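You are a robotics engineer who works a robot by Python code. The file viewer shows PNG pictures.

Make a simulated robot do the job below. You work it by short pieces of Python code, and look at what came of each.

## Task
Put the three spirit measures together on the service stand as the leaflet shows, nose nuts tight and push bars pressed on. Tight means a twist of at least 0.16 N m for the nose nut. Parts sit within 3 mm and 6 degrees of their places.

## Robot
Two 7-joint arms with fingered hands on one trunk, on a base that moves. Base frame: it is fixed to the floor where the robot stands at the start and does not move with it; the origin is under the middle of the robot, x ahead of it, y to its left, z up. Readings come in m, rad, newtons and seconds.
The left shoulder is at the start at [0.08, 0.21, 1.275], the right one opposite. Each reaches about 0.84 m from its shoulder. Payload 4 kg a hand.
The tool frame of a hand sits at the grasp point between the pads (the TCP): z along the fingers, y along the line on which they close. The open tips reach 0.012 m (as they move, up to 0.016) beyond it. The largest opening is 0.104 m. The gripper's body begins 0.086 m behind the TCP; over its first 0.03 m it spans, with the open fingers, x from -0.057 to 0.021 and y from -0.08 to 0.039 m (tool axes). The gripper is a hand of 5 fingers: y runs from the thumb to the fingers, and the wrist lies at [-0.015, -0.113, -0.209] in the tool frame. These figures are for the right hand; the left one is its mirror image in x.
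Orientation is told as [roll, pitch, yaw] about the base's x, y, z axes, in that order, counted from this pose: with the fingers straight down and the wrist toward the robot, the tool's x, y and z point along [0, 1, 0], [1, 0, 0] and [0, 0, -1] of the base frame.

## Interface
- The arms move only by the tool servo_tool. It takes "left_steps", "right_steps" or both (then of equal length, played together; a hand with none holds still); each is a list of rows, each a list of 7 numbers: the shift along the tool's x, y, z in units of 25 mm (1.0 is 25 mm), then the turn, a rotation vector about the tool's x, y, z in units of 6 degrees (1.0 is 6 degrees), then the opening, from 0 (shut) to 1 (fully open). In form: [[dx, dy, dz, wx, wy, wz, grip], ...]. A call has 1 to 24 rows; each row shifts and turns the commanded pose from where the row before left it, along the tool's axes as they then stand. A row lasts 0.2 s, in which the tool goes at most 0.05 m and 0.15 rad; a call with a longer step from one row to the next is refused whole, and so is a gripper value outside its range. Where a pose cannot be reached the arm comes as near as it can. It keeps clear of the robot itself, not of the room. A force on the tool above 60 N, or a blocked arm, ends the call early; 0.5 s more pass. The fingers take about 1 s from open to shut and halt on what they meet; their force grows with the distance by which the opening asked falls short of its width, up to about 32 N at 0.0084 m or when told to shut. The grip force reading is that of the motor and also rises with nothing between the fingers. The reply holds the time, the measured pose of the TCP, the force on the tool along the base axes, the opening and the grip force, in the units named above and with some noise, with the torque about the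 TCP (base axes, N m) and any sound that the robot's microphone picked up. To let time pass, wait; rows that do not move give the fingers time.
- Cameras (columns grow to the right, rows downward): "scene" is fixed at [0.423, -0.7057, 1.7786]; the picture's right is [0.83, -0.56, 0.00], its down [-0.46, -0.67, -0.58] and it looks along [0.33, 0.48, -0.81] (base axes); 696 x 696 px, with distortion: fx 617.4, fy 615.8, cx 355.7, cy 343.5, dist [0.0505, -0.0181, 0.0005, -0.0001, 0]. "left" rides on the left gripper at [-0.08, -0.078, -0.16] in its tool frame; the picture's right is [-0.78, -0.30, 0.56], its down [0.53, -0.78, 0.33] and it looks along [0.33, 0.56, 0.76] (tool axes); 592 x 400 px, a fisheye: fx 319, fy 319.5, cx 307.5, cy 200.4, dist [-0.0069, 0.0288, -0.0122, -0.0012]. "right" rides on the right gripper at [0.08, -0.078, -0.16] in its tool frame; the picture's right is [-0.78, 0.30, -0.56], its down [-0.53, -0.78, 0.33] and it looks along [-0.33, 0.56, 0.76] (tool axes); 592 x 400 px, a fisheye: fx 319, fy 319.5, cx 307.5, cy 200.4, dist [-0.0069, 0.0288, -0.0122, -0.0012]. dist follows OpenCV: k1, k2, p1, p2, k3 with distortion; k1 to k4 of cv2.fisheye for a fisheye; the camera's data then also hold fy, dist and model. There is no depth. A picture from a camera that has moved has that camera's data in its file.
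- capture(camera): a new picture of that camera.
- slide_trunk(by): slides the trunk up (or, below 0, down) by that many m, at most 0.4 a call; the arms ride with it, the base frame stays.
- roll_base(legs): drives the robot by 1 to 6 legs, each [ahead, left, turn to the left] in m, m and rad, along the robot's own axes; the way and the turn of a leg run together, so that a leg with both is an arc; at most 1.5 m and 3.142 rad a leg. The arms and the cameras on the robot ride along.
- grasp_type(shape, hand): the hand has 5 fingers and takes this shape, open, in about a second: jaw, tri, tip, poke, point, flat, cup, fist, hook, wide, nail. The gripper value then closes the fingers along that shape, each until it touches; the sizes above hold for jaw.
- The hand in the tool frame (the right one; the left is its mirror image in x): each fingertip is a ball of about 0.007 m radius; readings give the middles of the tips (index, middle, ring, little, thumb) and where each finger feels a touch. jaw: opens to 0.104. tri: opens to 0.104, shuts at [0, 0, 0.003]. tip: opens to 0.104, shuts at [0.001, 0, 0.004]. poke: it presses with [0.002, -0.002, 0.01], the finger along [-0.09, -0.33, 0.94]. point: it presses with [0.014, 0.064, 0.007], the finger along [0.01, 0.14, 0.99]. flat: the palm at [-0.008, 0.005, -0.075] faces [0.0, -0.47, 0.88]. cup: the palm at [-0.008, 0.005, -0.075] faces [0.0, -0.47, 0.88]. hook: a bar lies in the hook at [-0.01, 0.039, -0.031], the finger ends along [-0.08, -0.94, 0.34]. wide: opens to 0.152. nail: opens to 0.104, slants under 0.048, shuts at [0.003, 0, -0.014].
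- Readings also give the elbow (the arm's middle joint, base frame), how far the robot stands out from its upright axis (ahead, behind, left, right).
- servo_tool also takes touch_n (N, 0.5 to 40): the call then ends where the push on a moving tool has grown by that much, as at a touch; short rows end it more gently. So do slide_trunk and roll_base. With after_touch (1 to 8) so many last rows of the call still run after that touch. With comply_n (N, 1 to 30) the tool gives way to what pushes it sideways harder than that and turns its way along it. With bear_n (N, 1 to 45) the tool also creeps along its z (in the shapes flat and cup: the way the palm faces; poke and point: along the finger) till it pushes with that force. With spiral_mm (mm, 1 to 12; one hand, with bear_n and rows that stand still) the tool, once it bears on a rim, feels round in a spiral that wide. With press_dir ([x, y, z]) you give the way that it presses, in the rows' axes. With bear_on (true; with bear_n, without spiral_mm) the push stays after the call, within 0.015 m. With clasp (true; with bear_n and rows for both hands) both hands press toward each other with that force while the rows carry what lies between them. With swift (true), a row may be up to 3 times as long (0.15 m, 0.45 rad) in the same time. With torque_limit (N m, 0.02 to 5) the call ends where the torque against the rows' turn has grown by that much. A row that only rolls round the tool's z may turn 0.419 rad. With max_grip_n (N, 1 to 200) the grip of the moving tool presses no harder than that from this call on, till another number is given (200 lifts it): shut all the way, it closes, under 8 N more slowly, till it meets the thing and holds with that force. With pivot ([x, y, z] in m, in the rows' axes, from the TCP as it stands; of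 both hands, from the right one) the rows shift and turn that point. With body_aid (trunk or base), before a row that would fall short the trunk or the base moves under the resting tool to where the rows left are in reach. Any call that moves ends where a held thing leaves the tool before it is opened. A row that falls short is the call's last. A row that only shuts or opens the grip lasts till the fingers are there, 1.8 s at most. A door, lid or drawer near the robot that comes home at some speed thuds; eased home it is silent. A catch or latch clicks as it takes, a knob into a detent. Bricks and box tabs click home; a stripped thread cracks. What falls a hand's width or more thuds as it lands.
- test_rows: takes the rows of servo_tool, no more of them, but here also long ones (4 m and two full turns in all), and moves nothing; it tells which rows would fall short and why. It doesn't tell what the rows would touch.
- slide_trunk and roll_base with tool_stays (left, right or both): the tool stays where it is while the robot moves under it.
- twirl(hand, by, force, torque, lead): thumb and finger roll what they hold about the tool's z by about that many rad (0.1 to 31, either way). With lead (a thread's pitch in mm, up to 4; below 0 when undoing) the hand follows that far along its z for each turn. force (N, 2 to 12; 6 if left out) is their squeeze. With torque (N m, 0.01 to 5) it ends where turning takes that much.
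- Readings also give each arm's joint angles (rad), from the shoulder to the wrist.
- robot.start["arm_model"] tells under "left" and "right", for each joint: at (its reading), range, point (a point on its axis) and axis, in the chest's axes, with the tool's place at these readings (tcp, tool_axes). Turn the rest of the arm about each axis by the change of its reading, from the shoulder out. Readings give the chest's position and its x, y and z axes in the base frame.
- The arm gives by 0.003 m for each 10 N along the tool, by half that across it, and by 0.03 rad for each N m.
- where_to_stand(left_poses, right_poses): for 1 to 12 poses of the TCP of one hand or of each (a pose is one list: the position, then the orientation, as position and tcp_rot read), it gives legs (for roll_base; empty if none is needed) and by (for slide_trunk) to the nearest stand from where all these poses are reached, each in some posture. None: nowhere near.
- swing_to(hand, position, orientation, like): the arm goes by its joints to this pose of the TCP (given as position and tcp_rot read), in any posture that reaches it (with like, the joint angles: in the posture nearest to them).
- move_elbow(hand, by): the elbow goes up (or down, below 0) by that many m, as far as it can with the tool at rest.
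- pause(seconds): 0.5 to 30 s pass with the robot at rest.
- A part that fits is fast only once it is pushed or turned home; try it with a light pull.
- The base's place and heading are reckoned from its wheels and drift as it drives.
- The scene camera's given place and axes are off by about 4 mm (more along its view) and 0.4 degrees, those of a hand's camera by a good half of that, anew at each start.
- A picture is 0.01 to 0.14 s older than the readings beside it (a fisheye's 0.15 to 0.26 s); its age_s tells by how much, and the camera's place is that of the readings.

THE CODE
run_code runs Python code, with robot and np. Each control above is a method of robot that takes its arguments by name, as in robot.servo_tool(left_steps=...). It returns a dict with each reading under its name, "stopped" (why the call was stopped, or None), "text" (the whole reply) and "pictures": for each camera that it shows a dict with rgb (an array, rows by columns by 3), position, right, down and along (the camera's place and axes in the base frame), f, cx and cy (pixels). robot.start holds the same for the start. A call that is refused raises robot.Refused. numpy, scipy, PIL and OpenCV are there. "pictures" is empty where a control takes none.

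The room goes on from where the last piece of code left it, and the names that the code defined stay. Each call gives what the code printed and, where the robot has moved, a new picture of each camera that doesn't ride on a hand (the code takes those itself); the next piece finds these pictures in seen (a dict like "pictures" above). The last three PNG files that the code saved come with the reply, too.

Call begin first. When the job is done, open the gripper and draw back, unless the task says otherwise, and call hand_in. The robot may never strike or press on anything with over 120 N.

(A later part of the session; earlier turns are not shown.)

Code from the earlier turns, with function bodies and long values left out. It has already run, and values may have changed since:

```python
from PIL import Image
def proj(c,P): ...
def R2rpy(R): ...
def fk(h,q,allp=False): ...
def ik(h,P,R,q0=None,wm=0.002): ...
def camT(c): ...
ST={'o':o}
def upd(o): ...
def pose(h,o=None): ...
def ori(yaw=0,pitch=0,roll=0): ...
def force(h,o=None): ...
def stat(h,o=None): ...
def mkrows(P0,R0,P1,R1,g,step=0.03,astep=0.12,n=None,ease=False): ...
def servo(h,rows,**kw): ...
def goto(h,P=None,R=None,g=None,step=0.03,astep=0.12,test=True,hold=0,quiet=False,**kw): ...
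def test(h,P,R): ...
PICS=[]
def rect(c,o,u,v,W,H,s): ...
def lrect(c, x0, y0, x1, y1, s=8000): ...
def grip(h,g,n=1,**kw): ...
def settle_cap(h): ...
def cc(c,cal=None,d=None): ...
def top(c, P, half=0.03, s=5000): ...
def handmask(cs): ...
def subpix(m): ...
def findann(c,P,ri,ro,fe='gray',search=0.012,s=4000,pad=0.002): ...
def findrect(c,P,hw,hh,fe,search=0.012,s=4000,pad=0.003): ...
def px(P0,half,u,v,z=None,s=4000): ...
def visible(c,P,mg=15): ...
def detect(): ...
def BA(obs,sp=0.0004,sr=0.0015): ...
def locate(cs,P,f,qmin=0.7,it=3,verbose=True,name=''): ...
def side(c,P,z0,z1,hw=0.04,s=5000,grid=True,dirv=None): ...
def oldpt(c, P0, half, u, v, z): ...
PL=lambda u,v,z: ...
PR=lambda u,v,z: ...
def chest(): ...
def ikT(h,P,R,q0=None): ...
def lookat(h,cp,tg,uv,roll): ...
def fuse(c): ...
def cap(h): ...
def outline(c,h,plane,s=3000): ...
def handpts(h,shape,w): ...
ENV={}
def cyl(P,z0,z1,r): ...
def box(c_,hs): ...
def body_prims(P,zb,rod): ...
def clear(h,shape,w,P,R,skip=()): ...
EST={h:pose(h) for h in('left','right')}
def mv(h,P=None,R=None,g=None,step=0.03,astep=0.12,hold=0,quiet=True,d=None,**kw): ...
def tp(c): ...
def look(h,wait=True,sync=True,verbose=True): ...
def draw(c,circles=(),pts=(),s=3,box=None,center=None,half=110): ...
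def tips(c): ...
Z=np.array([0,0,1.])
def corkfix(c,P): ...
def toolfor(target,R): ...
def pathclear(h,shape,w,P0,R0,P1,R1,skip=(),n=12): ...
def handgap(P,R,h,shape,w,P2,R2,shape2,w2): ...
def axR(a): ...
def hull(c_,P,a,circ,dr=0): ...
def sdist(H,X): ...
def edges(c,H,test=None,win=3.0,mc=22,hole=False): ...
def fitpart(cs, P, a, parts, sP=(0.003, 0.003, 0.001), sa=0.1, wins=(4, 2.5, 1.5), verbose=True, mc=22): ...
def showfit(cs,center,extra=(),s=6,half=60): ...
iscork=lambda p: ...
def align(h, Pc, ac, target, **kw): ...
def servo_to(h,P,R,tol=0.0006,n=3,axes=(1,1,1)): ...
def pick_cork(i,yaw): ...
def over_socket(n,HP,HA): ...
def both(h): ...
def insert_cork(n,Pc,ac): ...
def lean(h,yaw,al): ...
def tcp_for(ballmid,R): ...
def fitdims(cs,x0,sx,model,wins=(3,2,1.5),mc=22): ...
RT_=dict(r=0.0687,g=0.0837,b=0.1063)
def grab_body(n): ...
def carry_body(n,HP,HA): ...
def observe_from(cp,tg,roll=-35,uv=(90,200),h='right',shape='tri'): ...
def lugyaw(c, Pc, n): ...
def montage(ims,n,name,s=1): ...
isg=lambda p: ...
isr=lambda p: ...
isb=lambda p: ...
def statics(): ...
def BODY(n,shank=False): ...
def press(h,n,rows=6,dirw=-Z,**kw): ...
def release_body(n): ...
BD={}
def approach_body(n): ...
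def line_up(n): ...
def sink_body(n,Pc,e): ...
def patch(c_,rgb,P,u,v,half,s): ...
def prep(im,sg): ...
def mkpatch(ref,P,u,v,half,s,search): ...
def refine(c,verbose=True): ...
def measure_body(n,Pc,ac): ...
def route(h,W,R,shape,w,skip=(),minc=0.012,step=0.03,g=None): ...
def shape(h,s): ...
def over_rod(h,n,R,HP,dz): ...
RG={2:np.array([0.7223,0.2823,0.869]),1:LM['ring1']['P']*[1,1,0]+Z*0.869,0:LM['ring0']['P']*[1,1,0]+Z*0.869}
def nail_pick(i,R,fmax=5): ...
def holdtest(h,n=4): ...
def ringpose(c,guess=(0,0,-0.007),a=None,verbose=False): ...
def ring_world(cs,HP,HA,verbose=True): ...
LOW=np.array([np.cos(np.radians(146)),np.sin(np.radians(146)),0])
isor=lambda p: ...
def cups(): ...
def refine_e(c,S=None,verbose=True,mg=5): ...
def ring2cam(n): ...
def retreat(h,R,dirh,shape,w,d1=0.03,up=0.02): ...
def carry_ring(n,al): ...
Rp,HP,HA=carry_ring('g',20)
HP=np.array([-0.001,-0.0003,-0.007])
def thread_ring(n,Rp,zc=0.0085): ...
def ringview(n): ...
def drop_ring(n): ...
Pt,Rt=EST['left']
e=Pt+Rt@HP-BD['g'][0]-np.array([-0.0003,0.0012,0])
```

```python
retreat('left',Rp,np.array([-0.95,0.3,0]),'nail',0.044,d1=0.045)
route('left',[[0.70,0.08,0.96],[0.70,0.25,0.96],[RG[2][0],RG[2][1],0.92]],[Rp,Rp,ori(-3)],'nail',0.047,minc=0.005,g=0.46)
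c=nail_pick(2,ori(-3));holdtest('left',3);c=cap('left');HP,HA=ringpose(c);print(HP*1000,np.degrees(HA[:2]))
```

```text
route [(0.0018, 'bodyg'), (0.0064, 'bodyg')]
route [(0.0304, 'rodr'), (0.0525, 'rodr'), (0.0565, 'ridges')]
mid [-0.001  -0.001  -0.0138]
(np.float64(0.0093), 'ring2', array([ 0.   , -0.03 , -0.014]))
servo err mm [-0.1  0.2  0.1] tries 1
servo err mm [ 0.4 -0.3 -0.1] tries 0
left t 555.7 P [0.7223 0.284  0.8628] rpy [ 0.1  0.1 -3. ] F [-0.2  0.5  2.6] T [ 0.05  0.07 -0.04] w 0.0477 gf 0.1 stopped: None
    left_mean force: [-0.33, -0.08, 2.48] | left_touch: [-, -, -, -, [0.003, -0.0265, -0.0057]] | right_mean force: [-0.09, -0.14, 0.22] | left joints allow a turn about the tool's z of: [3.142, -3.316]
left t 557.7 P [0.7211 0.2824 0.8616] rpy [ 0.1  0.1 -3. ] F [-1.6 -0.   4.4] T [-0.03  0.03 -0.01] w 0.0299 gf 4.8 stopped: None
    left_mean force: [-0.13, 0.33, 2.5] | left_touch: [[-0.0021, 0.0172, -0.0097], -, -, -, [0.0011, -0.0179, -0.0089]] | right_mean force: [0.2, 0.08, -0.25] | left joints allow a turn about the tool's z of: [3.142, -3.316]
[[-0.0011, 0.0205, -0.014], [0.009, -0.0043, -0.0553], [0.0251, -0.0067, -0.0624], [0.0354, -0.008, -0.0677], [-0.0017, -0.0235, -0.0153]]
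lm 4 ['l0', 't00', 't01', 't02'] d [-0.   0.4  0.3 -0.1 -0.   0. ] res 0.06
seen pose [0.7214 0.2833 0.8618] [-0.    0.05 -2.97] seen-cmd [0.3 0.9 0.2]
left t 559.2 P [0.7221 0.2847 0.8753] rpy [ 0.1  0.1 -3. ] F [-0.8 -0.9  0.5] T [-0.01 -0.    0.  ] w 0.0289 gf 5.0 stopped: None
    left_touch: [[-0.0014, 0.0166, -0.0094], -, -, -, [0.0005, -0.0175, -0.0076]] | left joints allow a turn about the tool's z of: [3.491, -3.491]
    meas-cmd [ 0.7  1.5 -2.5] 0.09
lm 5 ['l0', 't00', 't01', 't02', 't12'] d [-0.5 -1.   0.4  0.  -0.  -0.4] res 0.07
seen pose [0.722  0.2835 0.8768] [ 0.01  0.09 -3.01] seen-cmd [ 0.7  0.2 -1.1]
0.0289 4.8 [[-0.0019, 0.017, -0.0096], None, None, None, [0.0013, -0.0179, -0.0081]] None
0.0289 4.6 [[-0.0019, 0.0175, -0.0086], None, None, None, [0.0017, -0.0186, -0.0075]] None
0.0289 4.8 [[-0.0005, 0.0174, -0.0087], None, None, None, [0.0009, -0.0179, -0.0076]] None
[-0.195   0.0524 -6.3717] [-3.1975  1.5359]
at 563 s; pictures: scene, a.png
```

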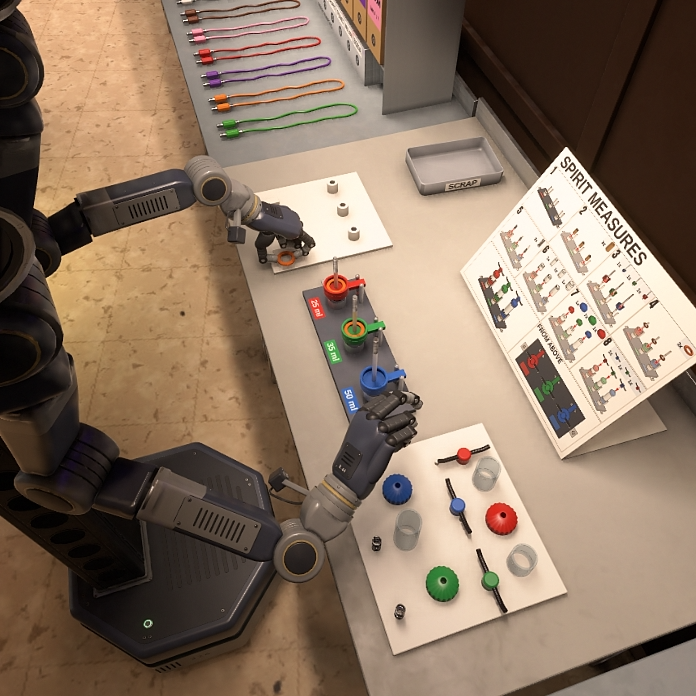

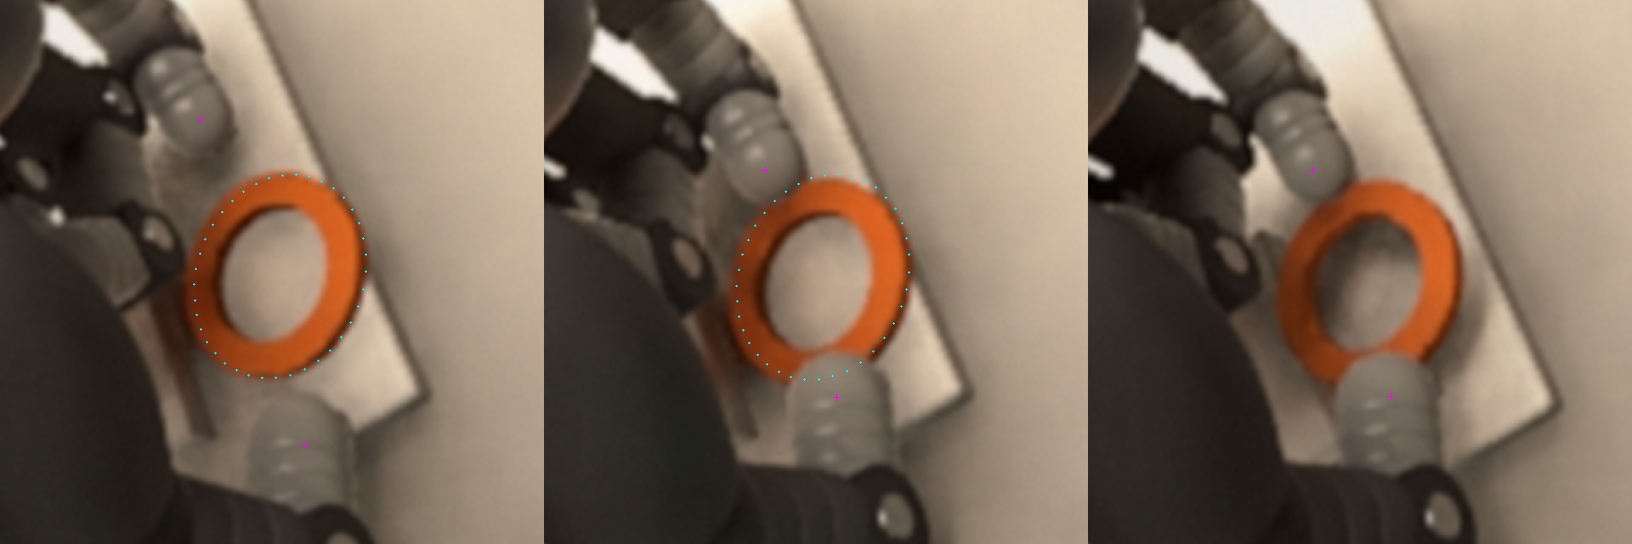

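```python
del ENV['ring2'];HP=HP+np.array([-0.0005,-0.0005,-0.0007])
print(handgap(np.array([0.71,-0.057,0.915]),lean('left',56,22),'left','nail',0.03,*EST['right'],'tri',0.02),ikT('left',[0.71,-0.057,0.915],lean('left',56,22))[1:3],ikT('left',[0.725,-0.057,1.045],lean('left',56,22))[1:3])
Rp,HP2,HA=carry_ring('b',22)
```

```text
0.052731961997572366 (np.float64(1.5540540947783628e-05), np.float64(0.4007522208594272)) (np.float64(1.915907302135661e-05), np.float64(0.2597754390309963))
route [(0.0386, 'ridges'), (0.0249, 'bodyr'), (0.0395, 'bodyb'), (0.0212, 'bodyb')]
left t 569.9 P [ 0.7058 -0.0591  0.9148] rpy [-22.1   0.2  55.8] F [ 0.5  0.9 -0.2] T [ 0.02  0.01 -0.01] w 0.0287 gf 4.7 stopped: None
    left_touch: [[0.0025, 0.0168, -0.0072], -, -, -, [0.0021, -0.0181, -0.0075]] | left joints allow a turn about the tool's z of: [6.283, -0.873]
    meas-cmd [-4.2 -0.5 -0.2] 0.29
left t 574.0 P [ 0.7863 -0.0574  1.0423] rpy [-21.9   0.1  55.7] F [ 0.1  0.4 -0.3] T [ 0.   -0.01 -0.01] w 0.0287 gf 4.6 stopped: None
    left_mean force: [-0.52, -0.28, -0.11] | left_touch: [[0.0022, 0.0178, -0.007], -, -, -, [0.0026, -0.0182, -0.0065]] | right_mean force: [0.26, 0.01, 0.45]
fit [ 0.7839 -0.0562  1.0505] tilt deg [-6.5 10.9] dr -0.34 n [[88], [49]] med 0.33
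[ 0.7851 -0.0586  1.0326] [33, 31] rel [-1.2358  2.4425 17.912 ]
in hand [-1.0397  0.0589 -7.5761]
at 574 s; pictures: scene, b.png
```

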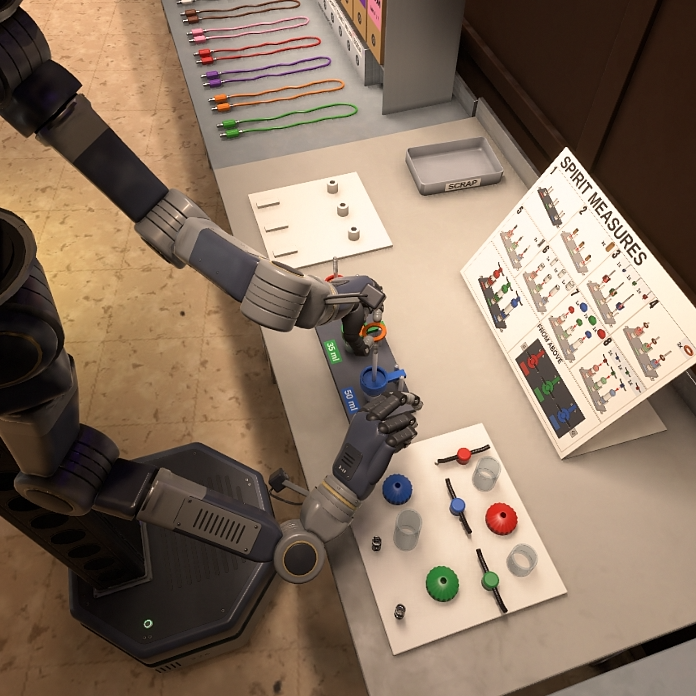

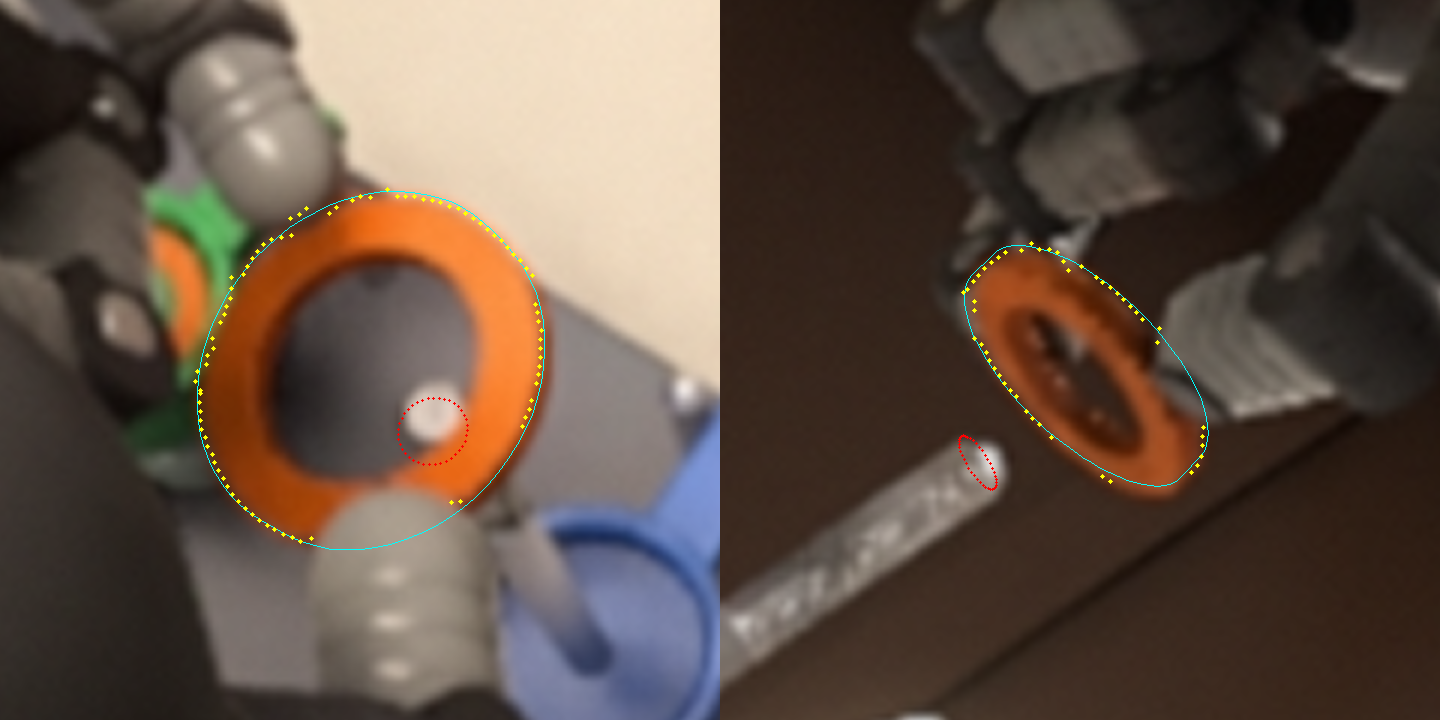

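```python
HP=np.array([-0.0013,-0.0009,-0.007]);thread_ring('b',Rp)
```

```text
servo err mm [-0.1  0.2 -0.7] tries 3
rel [-0.8027  0.3751  9.0478]
at 584 s; pictures: scene, a.png
```

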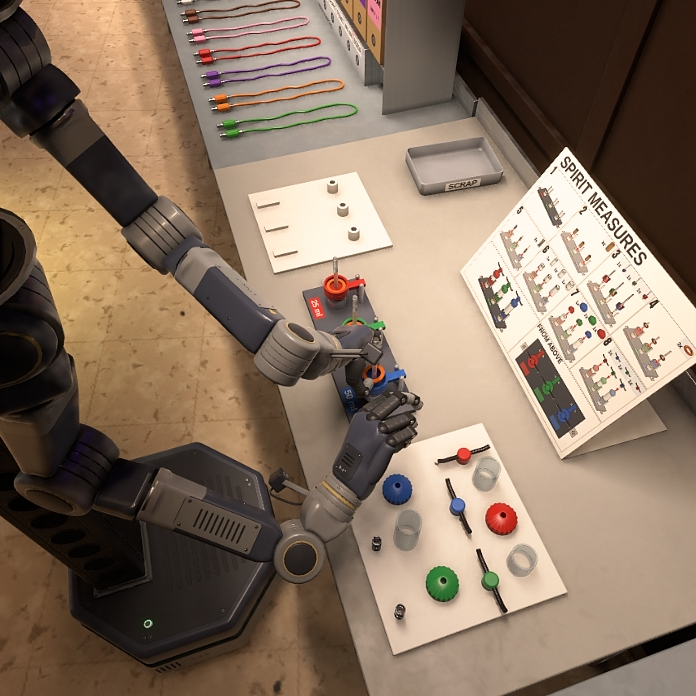

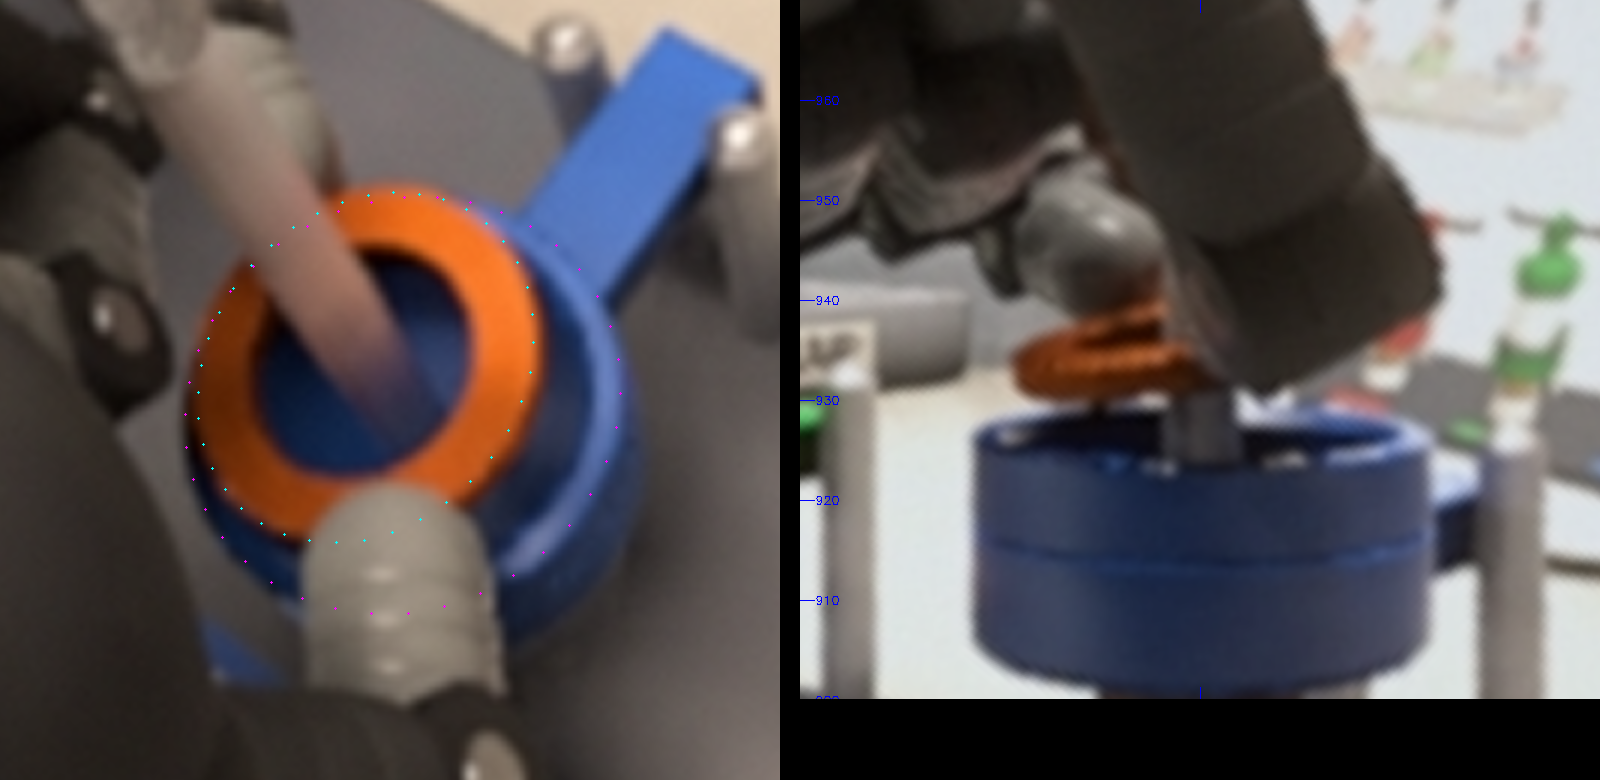

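```python
mv('left',d=[0.0004,0,-0.006],step=0.002,touch_n=1.5,quiet=False);ringview('b')
Pt,Rt=EST['left'];e=Pt+Rt@HP-BD['b'][0]-np.array([-0.0004,0.0002,0]);print(e)
if np.linalg.norm(e[:2])>0.0009:
    mv('left',d=np.r_[-e[:2]*0.8,0.0003],step=0.002);ringview('b');Pt,Rt=EST['left'];e=Pt+Rt@HP-BD['b'][0]-np.array([-0.0004,0.0002,0])
if np.linalg.norm(e[:2])<0.001: drop_ring('b')
```

```text
left t 585.8 P [ 0.7879 -0.0576  0.9218] rpy [-22.1   0.1  56.2] F [ 0.4  1.2 -0.1] T [0.02 0.06 0.  ] w 0.0296 gf 5.5 stopped: None
    left_touch: [[0.0023, 0.0176, -0.0083], -, -, -, [0.0021, -0.0183, -0.0068]] | left joints allow a turn about the tool's z of: [5.061, -1.222]
    meas-cmd [ 0.1 -0.2 -0.6] 0.12
rel [0.304  0.3637 3.4366]
[0.0007 0.0002 0.0034]
left t 588.1 P [ 0.7879 -0.0578  0.9219] rpy [-22.2   0.1  56.2] F [0.2 0.6 0.8] T [ 0.01 -0.05 -0.01] w 0.0421 gf 0.1 stopped: None
    left_mean force: [0.05, -0.03, -0.17] | right_mean force: [-0.14, 0.12, -0.06] | left joints allow a turn about the tool's z of: [5.061, -1.222]
at 589 s; pictures: scene, a.png, b.png
```

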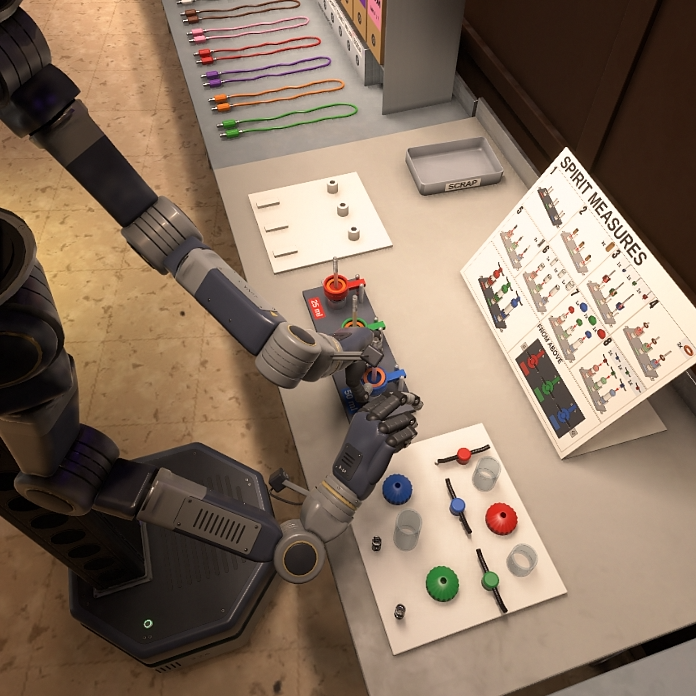

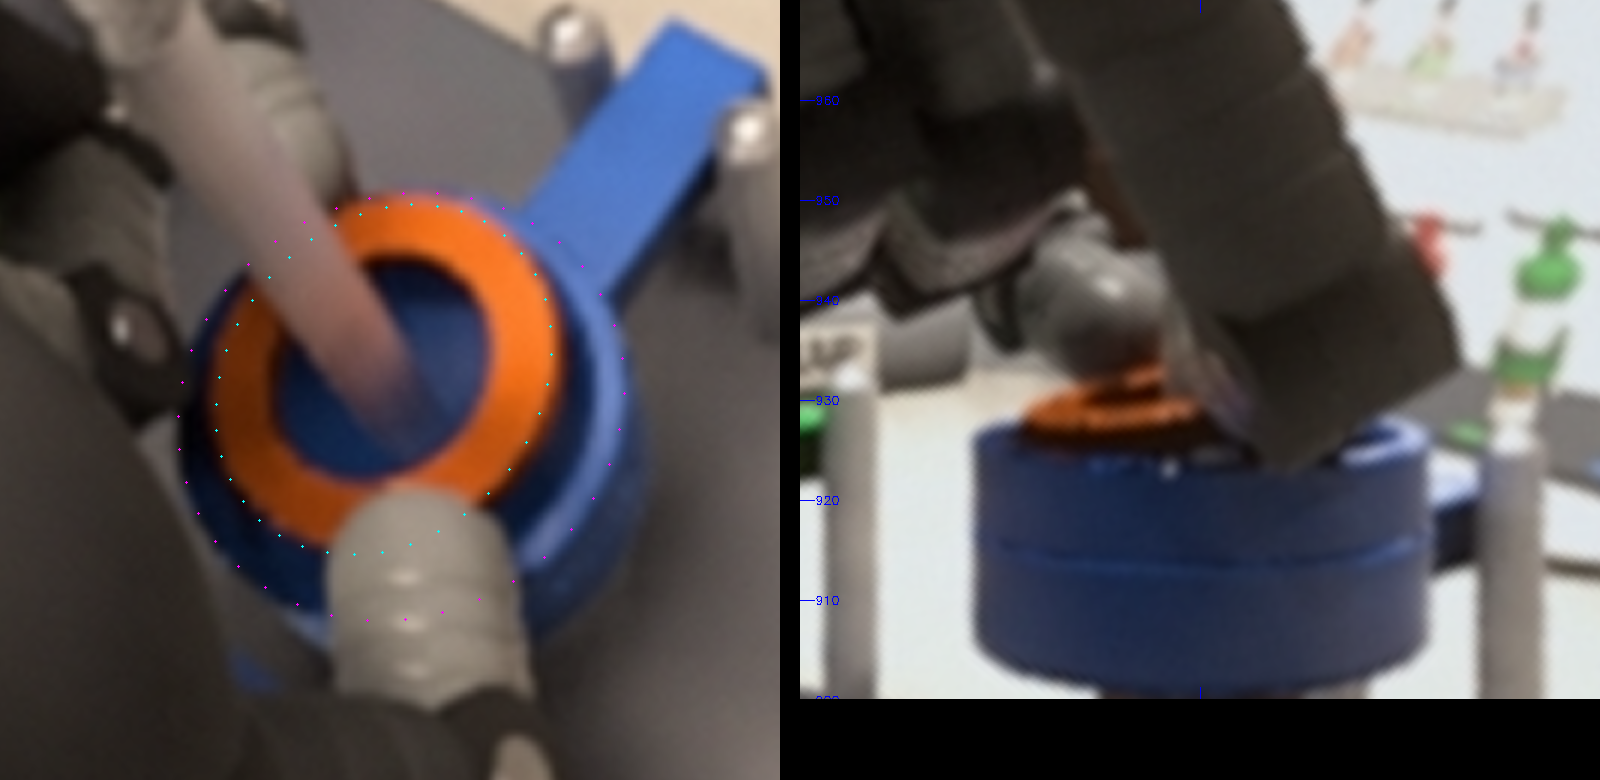

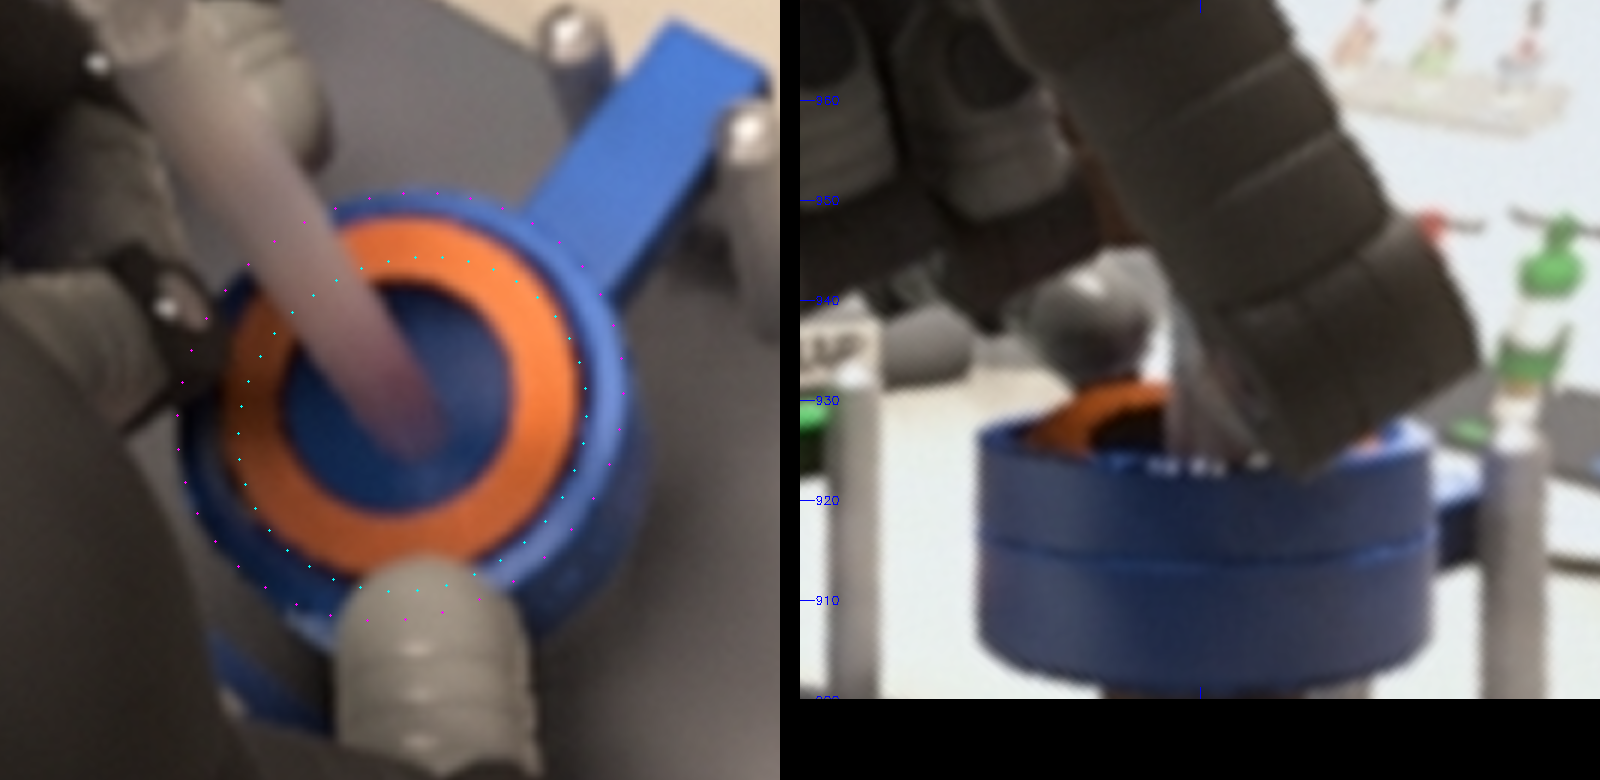

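```python
Pt,Rt=EST['left'];ydir=Rt[:,1]*[1,1,0];ydir/=np.linalg.norm(ydir)
mv('left',d=-Z*0.0008-ydir*0.003,step=0.002,touch_n=1.5)
mv('left',d=-ydir*0.0045,step=0.001,touch_n=1.5,quiet=False)
def cupview(n,name='b.png'):
    cs=both('left');montage([draw(cs[0],[(BD[n][0],0.0225,(255,0,255)),(BD[n][0]-Z*0.006,0.018)],s=6,center=BD[n][0],half=65),side(cs[1],BD[n][0],0.90,0.97,0.04,10000)],2,name)
cupview('b')
```

```text
left t 590.5 P [ 0.7854 -0.0624  0.9225] rpy [-22.2   0.1  56.2] F [ 0.9  0.7 -0.3] T [0.01 0.02 0.02] w 0.0438 gf 0.0 stopped: None
    left_touch: [[-0.0005, 0.0243, -0.008], -, -, -, -] | left joints allow a turn about the tool's z of: [5.061, -1.222]
    meas-cmd [1.1 1.3 0.5] 0.09
at 591 s; pictures: scene, b.png
```

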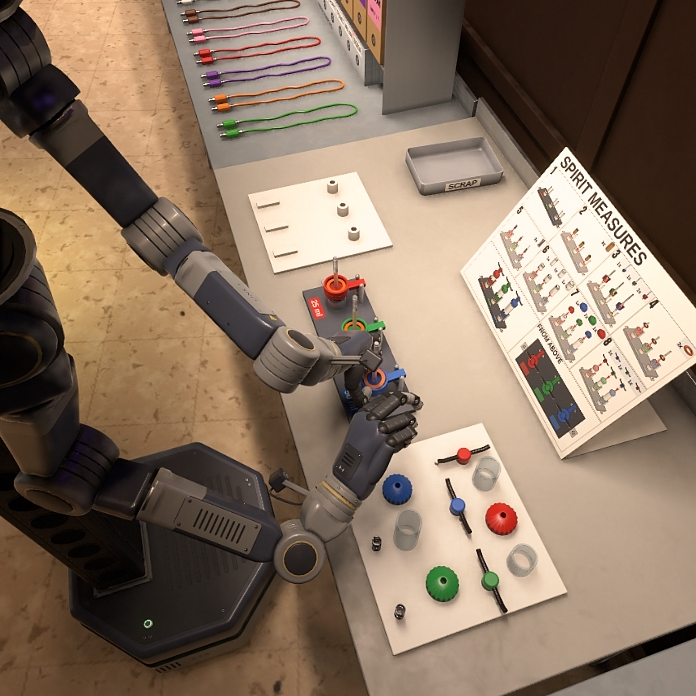

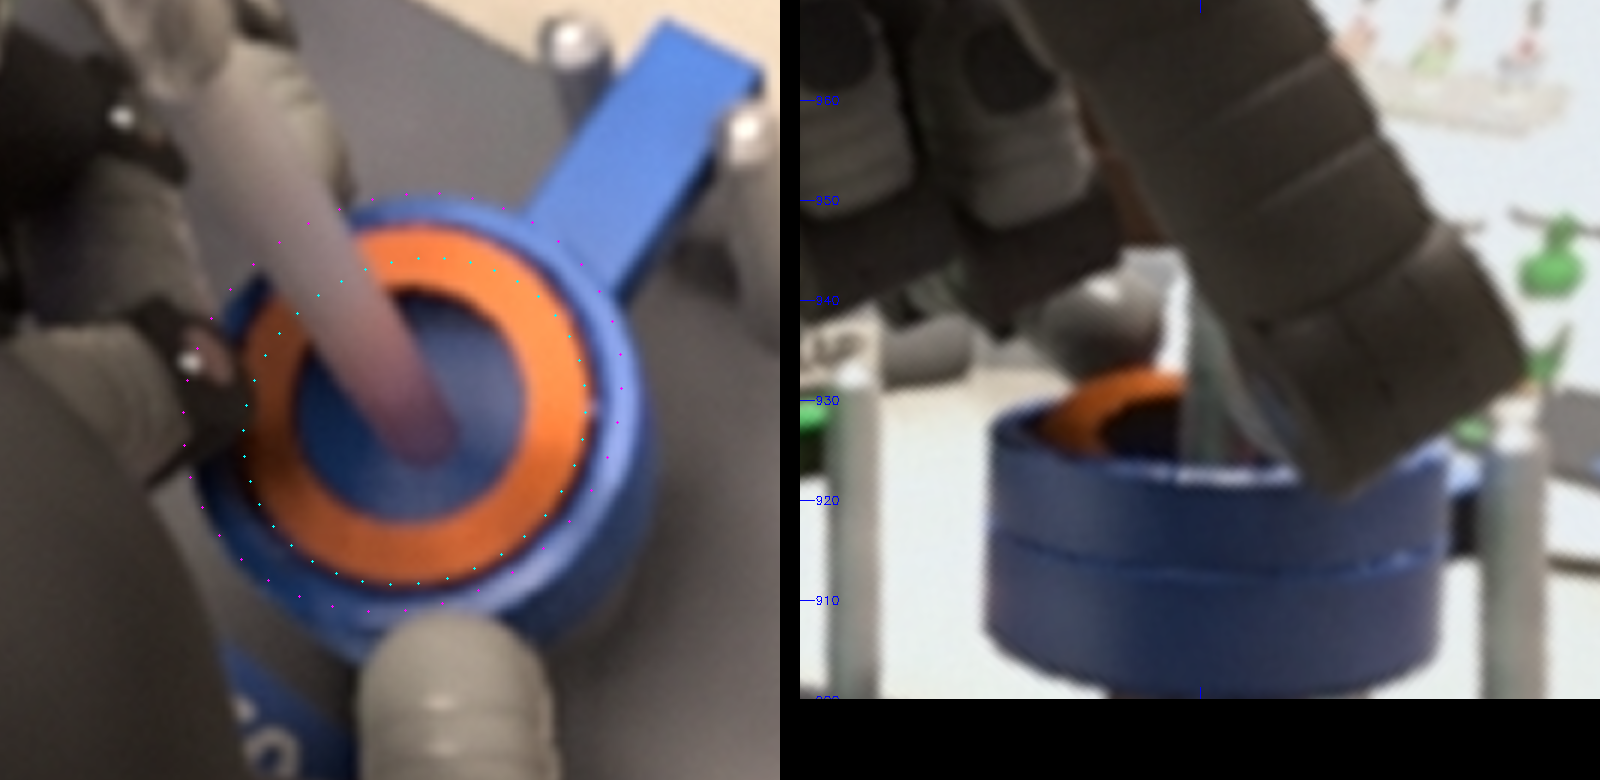

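```python
mv('left',d=ydir*0.006,step=0.002);mv('left',d=Z*0.008,step=0.004)
retreat('left',Rp,np.array([-0.95,0.3,0]),'nail',0.044,d1=0.045)
cs=[look('left')]
route('left',[[0.73,-0.03,1.06],[0.84,-0.01,1.06]],[Rp,ori(-10)],'nail',0.044,minc=0.01)
cs.append(look('left'));cs.append(cap('right'));refine(cs[2])
Pb,ab=fitpart(cs,BD['b'][0],Z,BODY('b'))
montage([draw(c,[(Pb,0.0225,(255,0,255))],s=8,center=Pb,half=45 if i!=1 else 45) for i,c in enumerate(cs[:2])]+[side(cs[2],Pb,0.90,0.97,0.036,10000),top(cs[1],Pb,0.036,10000)],2,'a.png')
```

```text
route [(0.0058, 'rodb'), (0.0076, 'rodb')]
lm 13 ['t20', 't21'] d [-0.4  0.5  0.5  0.1 -0.2 -0.1] res 0.04
seen pose [ 0.7444 -0.0446  0.9492] [-21.92  -0.34  55.9 ] seen-cmd [-1.2 -0.  -1.2]
route [(0.0329, 'rodg'), (0.0459, 'bodyb')]
lm 30 ['l2', 'hr', 't10', 't20', 't21', 't22'] d [-0.4 -0.4  0.1  1.1  0.1 -0.8] res 0.05
seen pose [ 0.8405 -0.0109  1.0602] [ -0.14  -0.3  -10.17] seen-cmd [ 0.5 -0.9  0.2]
lm 31 [] d [ 0.6 -0.2 -0.4 -0.1  0.3 -1.2] res 0.08
fit [ 0.7871 -0.0568  0.9262] tilt deg [-0.4 -0.2] dr 0.13 n [[87, 100], [81, 35], [81, 74]] med 0.355
at 600 s; pictures: scene, a.png
```

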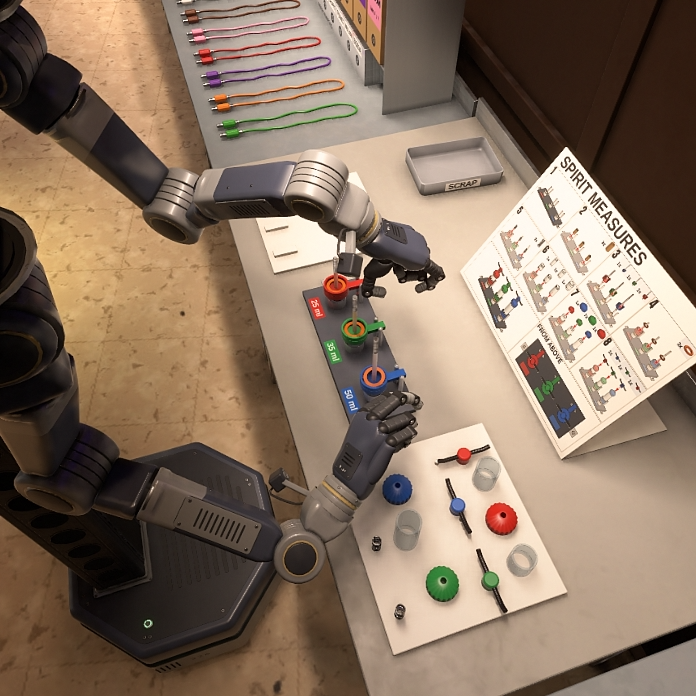

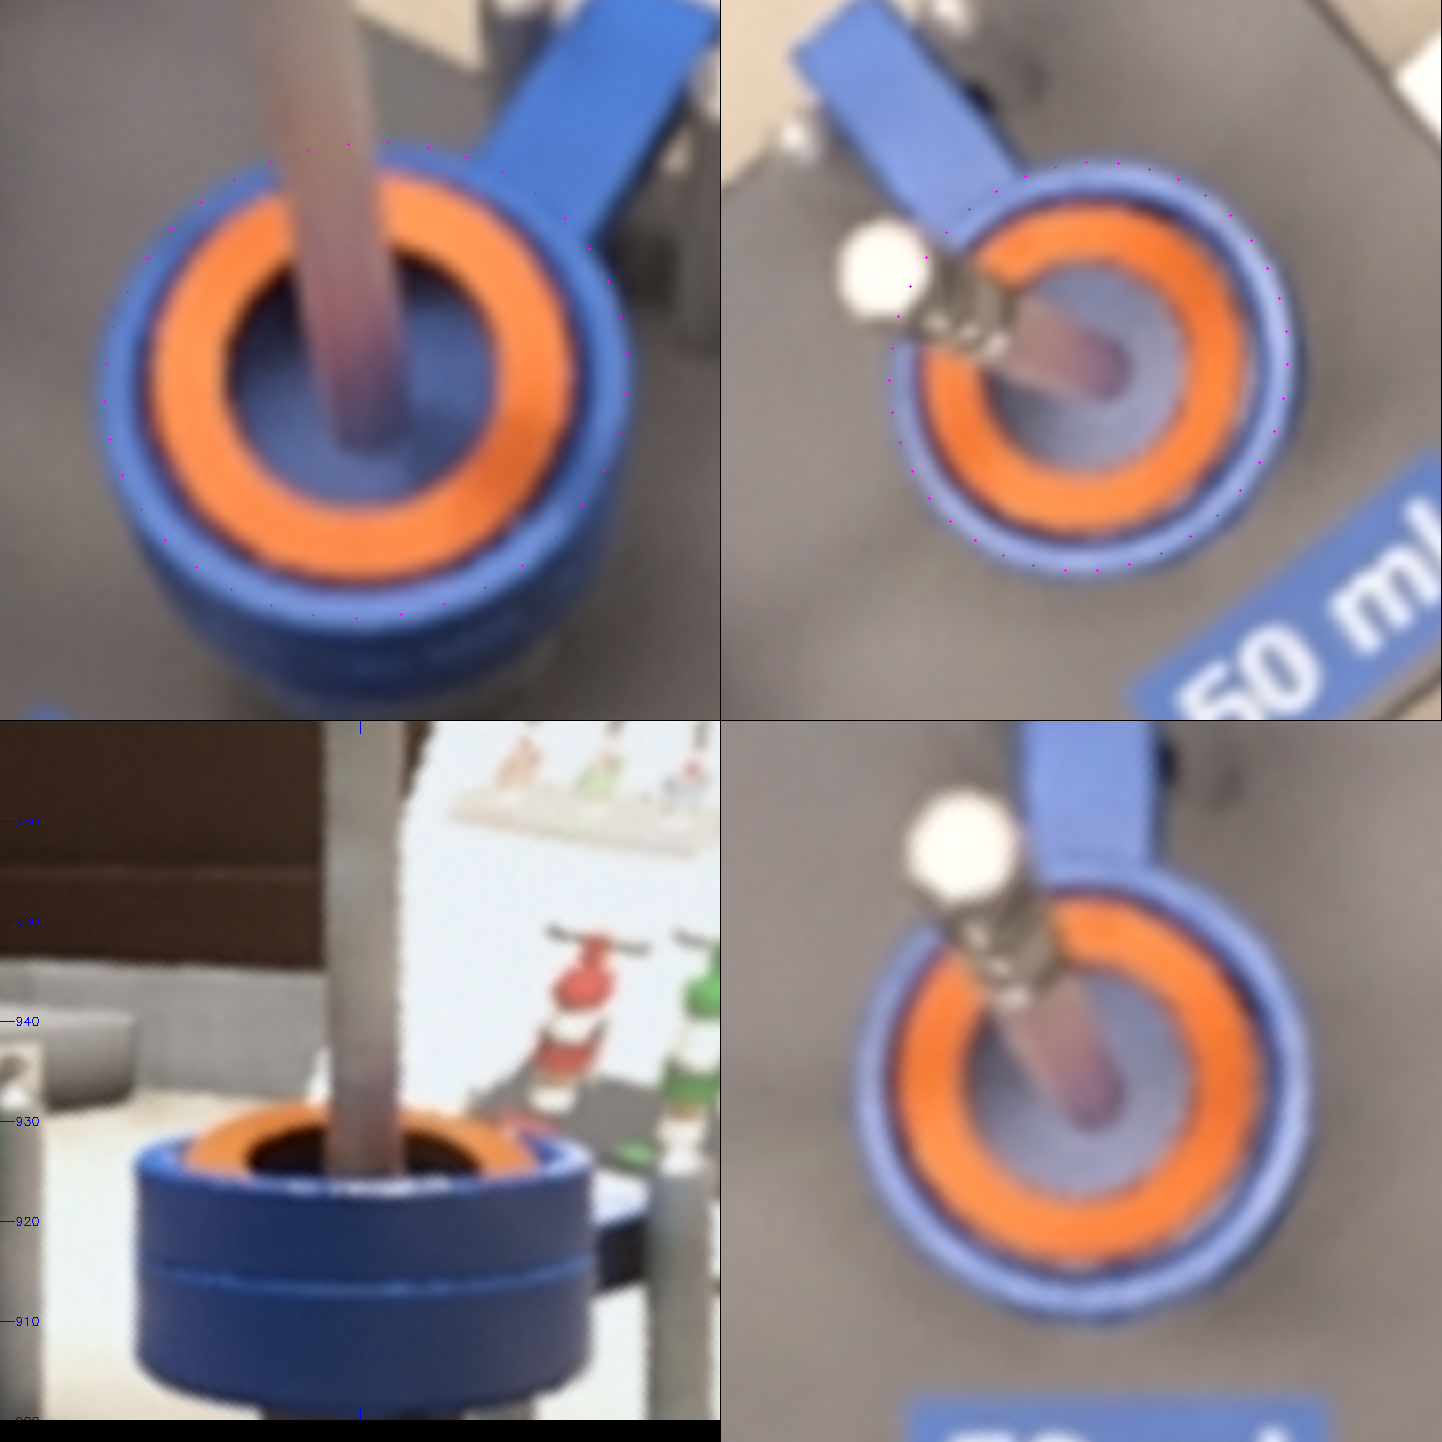

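```python
BD['b']=(Pb,ab)
Rk=lean('left',48,27)
route('left',[[0.72,-0.02,1.07],[0.70,-0.03,0.98]],[Rk,Rk],'nail',0.044,minc=0.01)
shape('left','tip');grip('left',0.28,2)
Pk=tcp_for(Pb+Z*0.018,Rk)
route('left',[Pk+[-0.03,0.027,0.008],Pk],Rk,'tip',0.028,minc=0.003,step=0.012)
grip('left',0.135,2);c=servo_to('left',Pk,Rk,0.0007,3);print(tips(c)[[0,4]]-Pb,ST['o']['left_grip_width'])
o=mv('left',d=-Z*0.016,step=0.0015,touch_n=2,quiet=False);cupview('b');print(tips(PICS[-2])[[0,4]]-Pb)
```

```text
route [(0.0518, 'bodyb'), (0.0561, 'rodg')]
route [(0.0231, 'rodg'), (0.0079, 'rodb')]
servo err mm [ 0.3 -0.   0.1] tries 1
[[ 0.0103  0.0099  0.0181]
 [-0.0104 -0.0116  0.0186]] 0.0143
left t 615.9 P [ 0.7873 -0.0577  0.9349] rpy [-27.    0.1  48. ] F [-0.9  0.8 -0.3] T [-0.02  0.01  0.01] w 0.0143 gf 0.0 stopped: stopped in row 11 (left hand): the force on the tool changed by as much as was asked; the commanded pose now lies on the row's line, as far along as the tool got
    left joints allow a turn about the tool's z of: [1.222, -1.571] | stopped in row 11 (left hand): the force on the tool changed by as much as was asked; the commanded pose now lies on the row's line, as far along as the tool got
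    meas-cmd [ 1.7 -2.   3.8] 0.13
[[ 0.0114  0.0084  0.006 ]
 [-0.0095 -0.0122  0.006 ]]
at 616 s; pictures: scene, b.png
```

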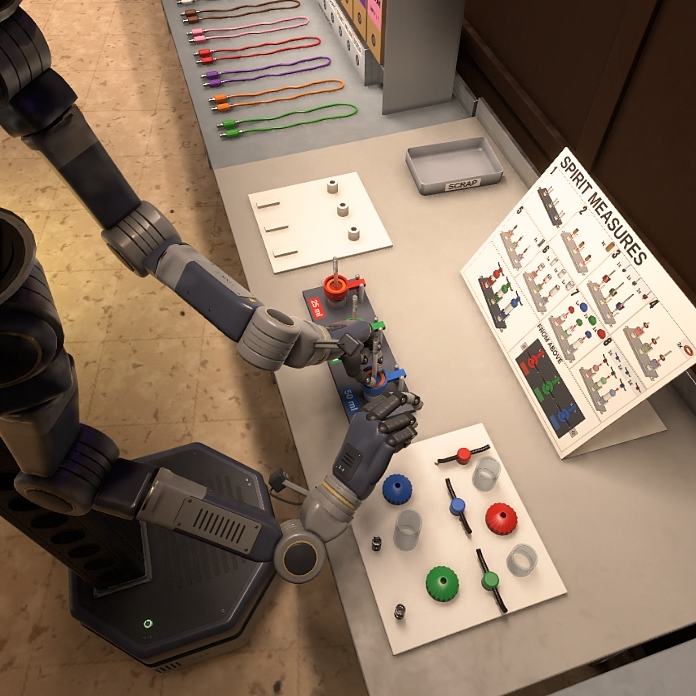

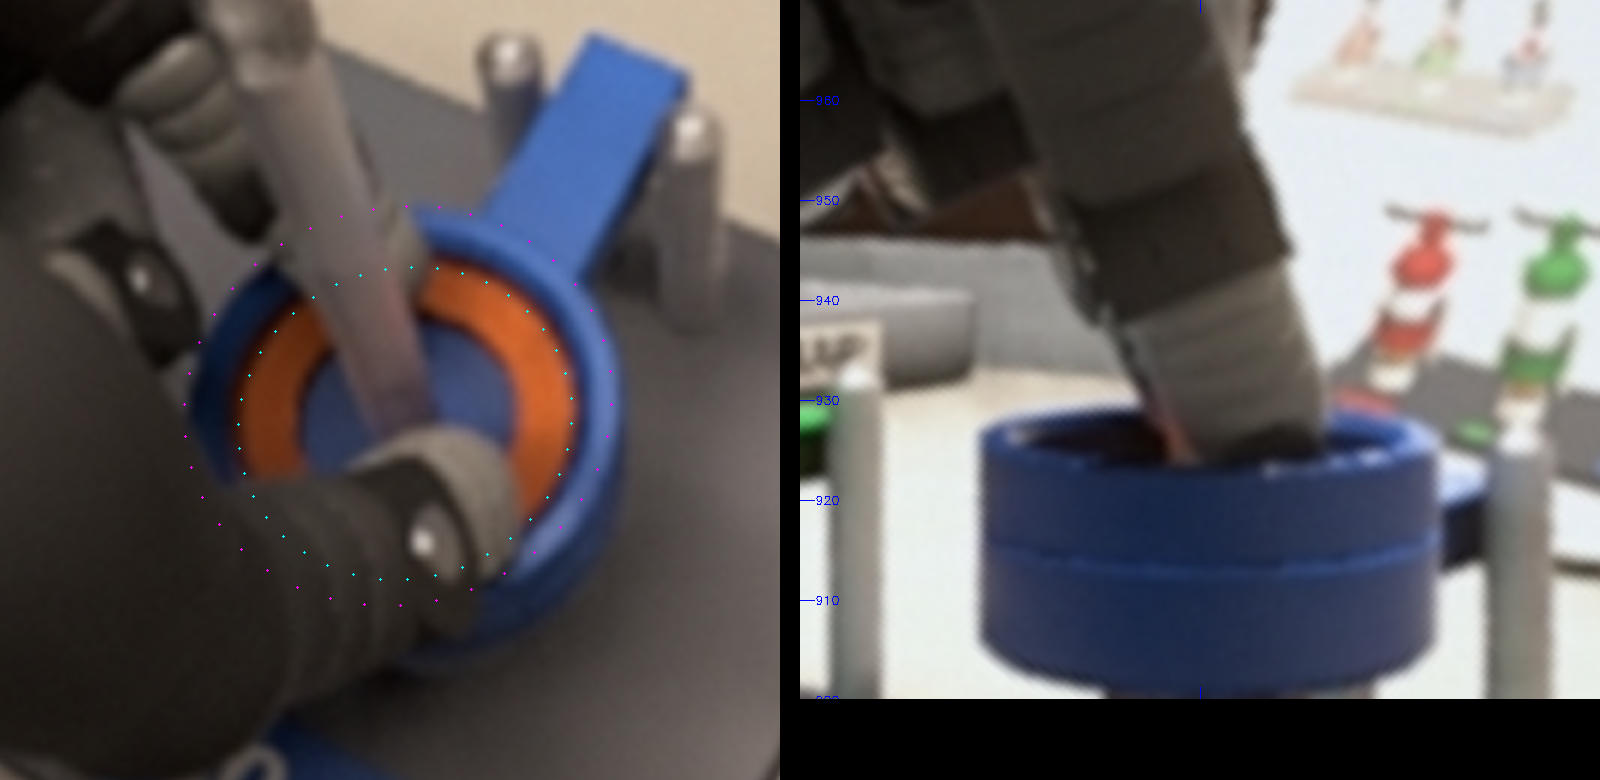

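```python
mv('left',d=Z*0.012,step=0.004);grip('left',0.28,2)
P=EST['left'][0];route('left',[P+[-0.03,0.027,0.008],[0.70,-0.03,0.99],[0.72,0.0,1.08]],Rk,'tip',0.028,minc=0.003,step=0.012)
views=[]
for P,R in(([0.80,0.03,1.06],ori(0)),([0.88,0.02,1.06],ori(-30)),([0.86,0.12,1.06],ori(-30)),([0.79,0.13,1.06],ori(0)),([0.80,0.23,1.06],ori(0)),([0.88,0.22,1.06],ori(-20))):
    route('left',[P],R,'tip',0.028,minc=0.012);views.append(look('left',verbose=False))
ims=[]
for n in 'rgb':
    vs=[c for c in views if visible(c,BD[n][0],30) and proj(cc(c),BD[n][0])[0]>350]
    BD[n]=fitpart(vs,BD[n][0],Z,BODY(n))
    Pr,ar=fitpart(vs,BD[n][0]-Z*0.006,Z,[([(0,0.0122)],lambda p:not isor(p))],sP=(.002,.002,.003),sa=0.1,wins=(2.5,1.5))
    print(n,'ring rel',(Pr-BD[n][0])*1000);ims+=[top(c,BD[n][0]-Z*0.006,0.028,6000) for c in vs[:3]]+[np.zeros((5,5,3),np.uint8)]*(3-len(vs[:3]))
montage(ims,3,'a.png')
```

```text
route [(0.0082, 'bodyb'), (0.0242, 'rodg'), (0.0637, 'rodg')]
route [(0.0418, 'rodg')]
route [(0.0419, 'rodg')]
route [(0.0724, 'bodyg')]
route [(0.0579, 'rodr')]
route [(0.0557, 'rodr')]
left t 635.0 P [0.7992 0.2341 1.0589] rpy [ 0.2  0.2 -0. ] F [-0.4 -0.7 -0.4] T [-0.03  0.    0.05] w 0.0289 gf 0.1 stopped: None
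    left joints allow a turn about the tool's z of: [3.665, -3.316]
    meas-cmd [-0.8  4.1 -1.1] 0.33
route [(0.0905, 'bodyr')]
fit [0.786  0.1534 0.927 ] tilt deg [-0.4 -0.2] dr 0.15 n [[67, 39], [68, 30], [69, 36], [25, 16]] med 0.19
fit [0.7855 0.1535 0.9224] tilt deg [-4.1 -6.6] dr -0.32 n [[28], [15], [39], [52]] med 0.2
r ring rel [-0.4958  0.1044 -4.6253]
fit [0.7876 0.0479 0.9266] tilt deg [-0.1  0.2] dr 0.08 n [[67, 29], [67, 37], [51, 34], [75, 33], [75, 49]] med 0.25
fit [0.7868 0.0483 0.9224] tilt deg [-0.7 -0.1] dr -0.27 n [[46], [50], [49], [48], [48]] med 0.17
g ring rel [-0.7718  0.4844 -4.225 ]
fit [ 0.7868 -0.0574  0.9266] tilt deg [-0.1  0. ] dr 0.13 n [[72, 41], [31, 37], [75, 47], [71, 56]] med 0.195
fit [ 0.7872 -0.0568  0.9223] tilt deg [-0.  -0.6] dr -0.31 n [[48], [50], [44], [43]] med 0.155
b ring rel [ 0.3766  0.5494 -4.3525]
at 637 s; pictures: scene, a.png
```

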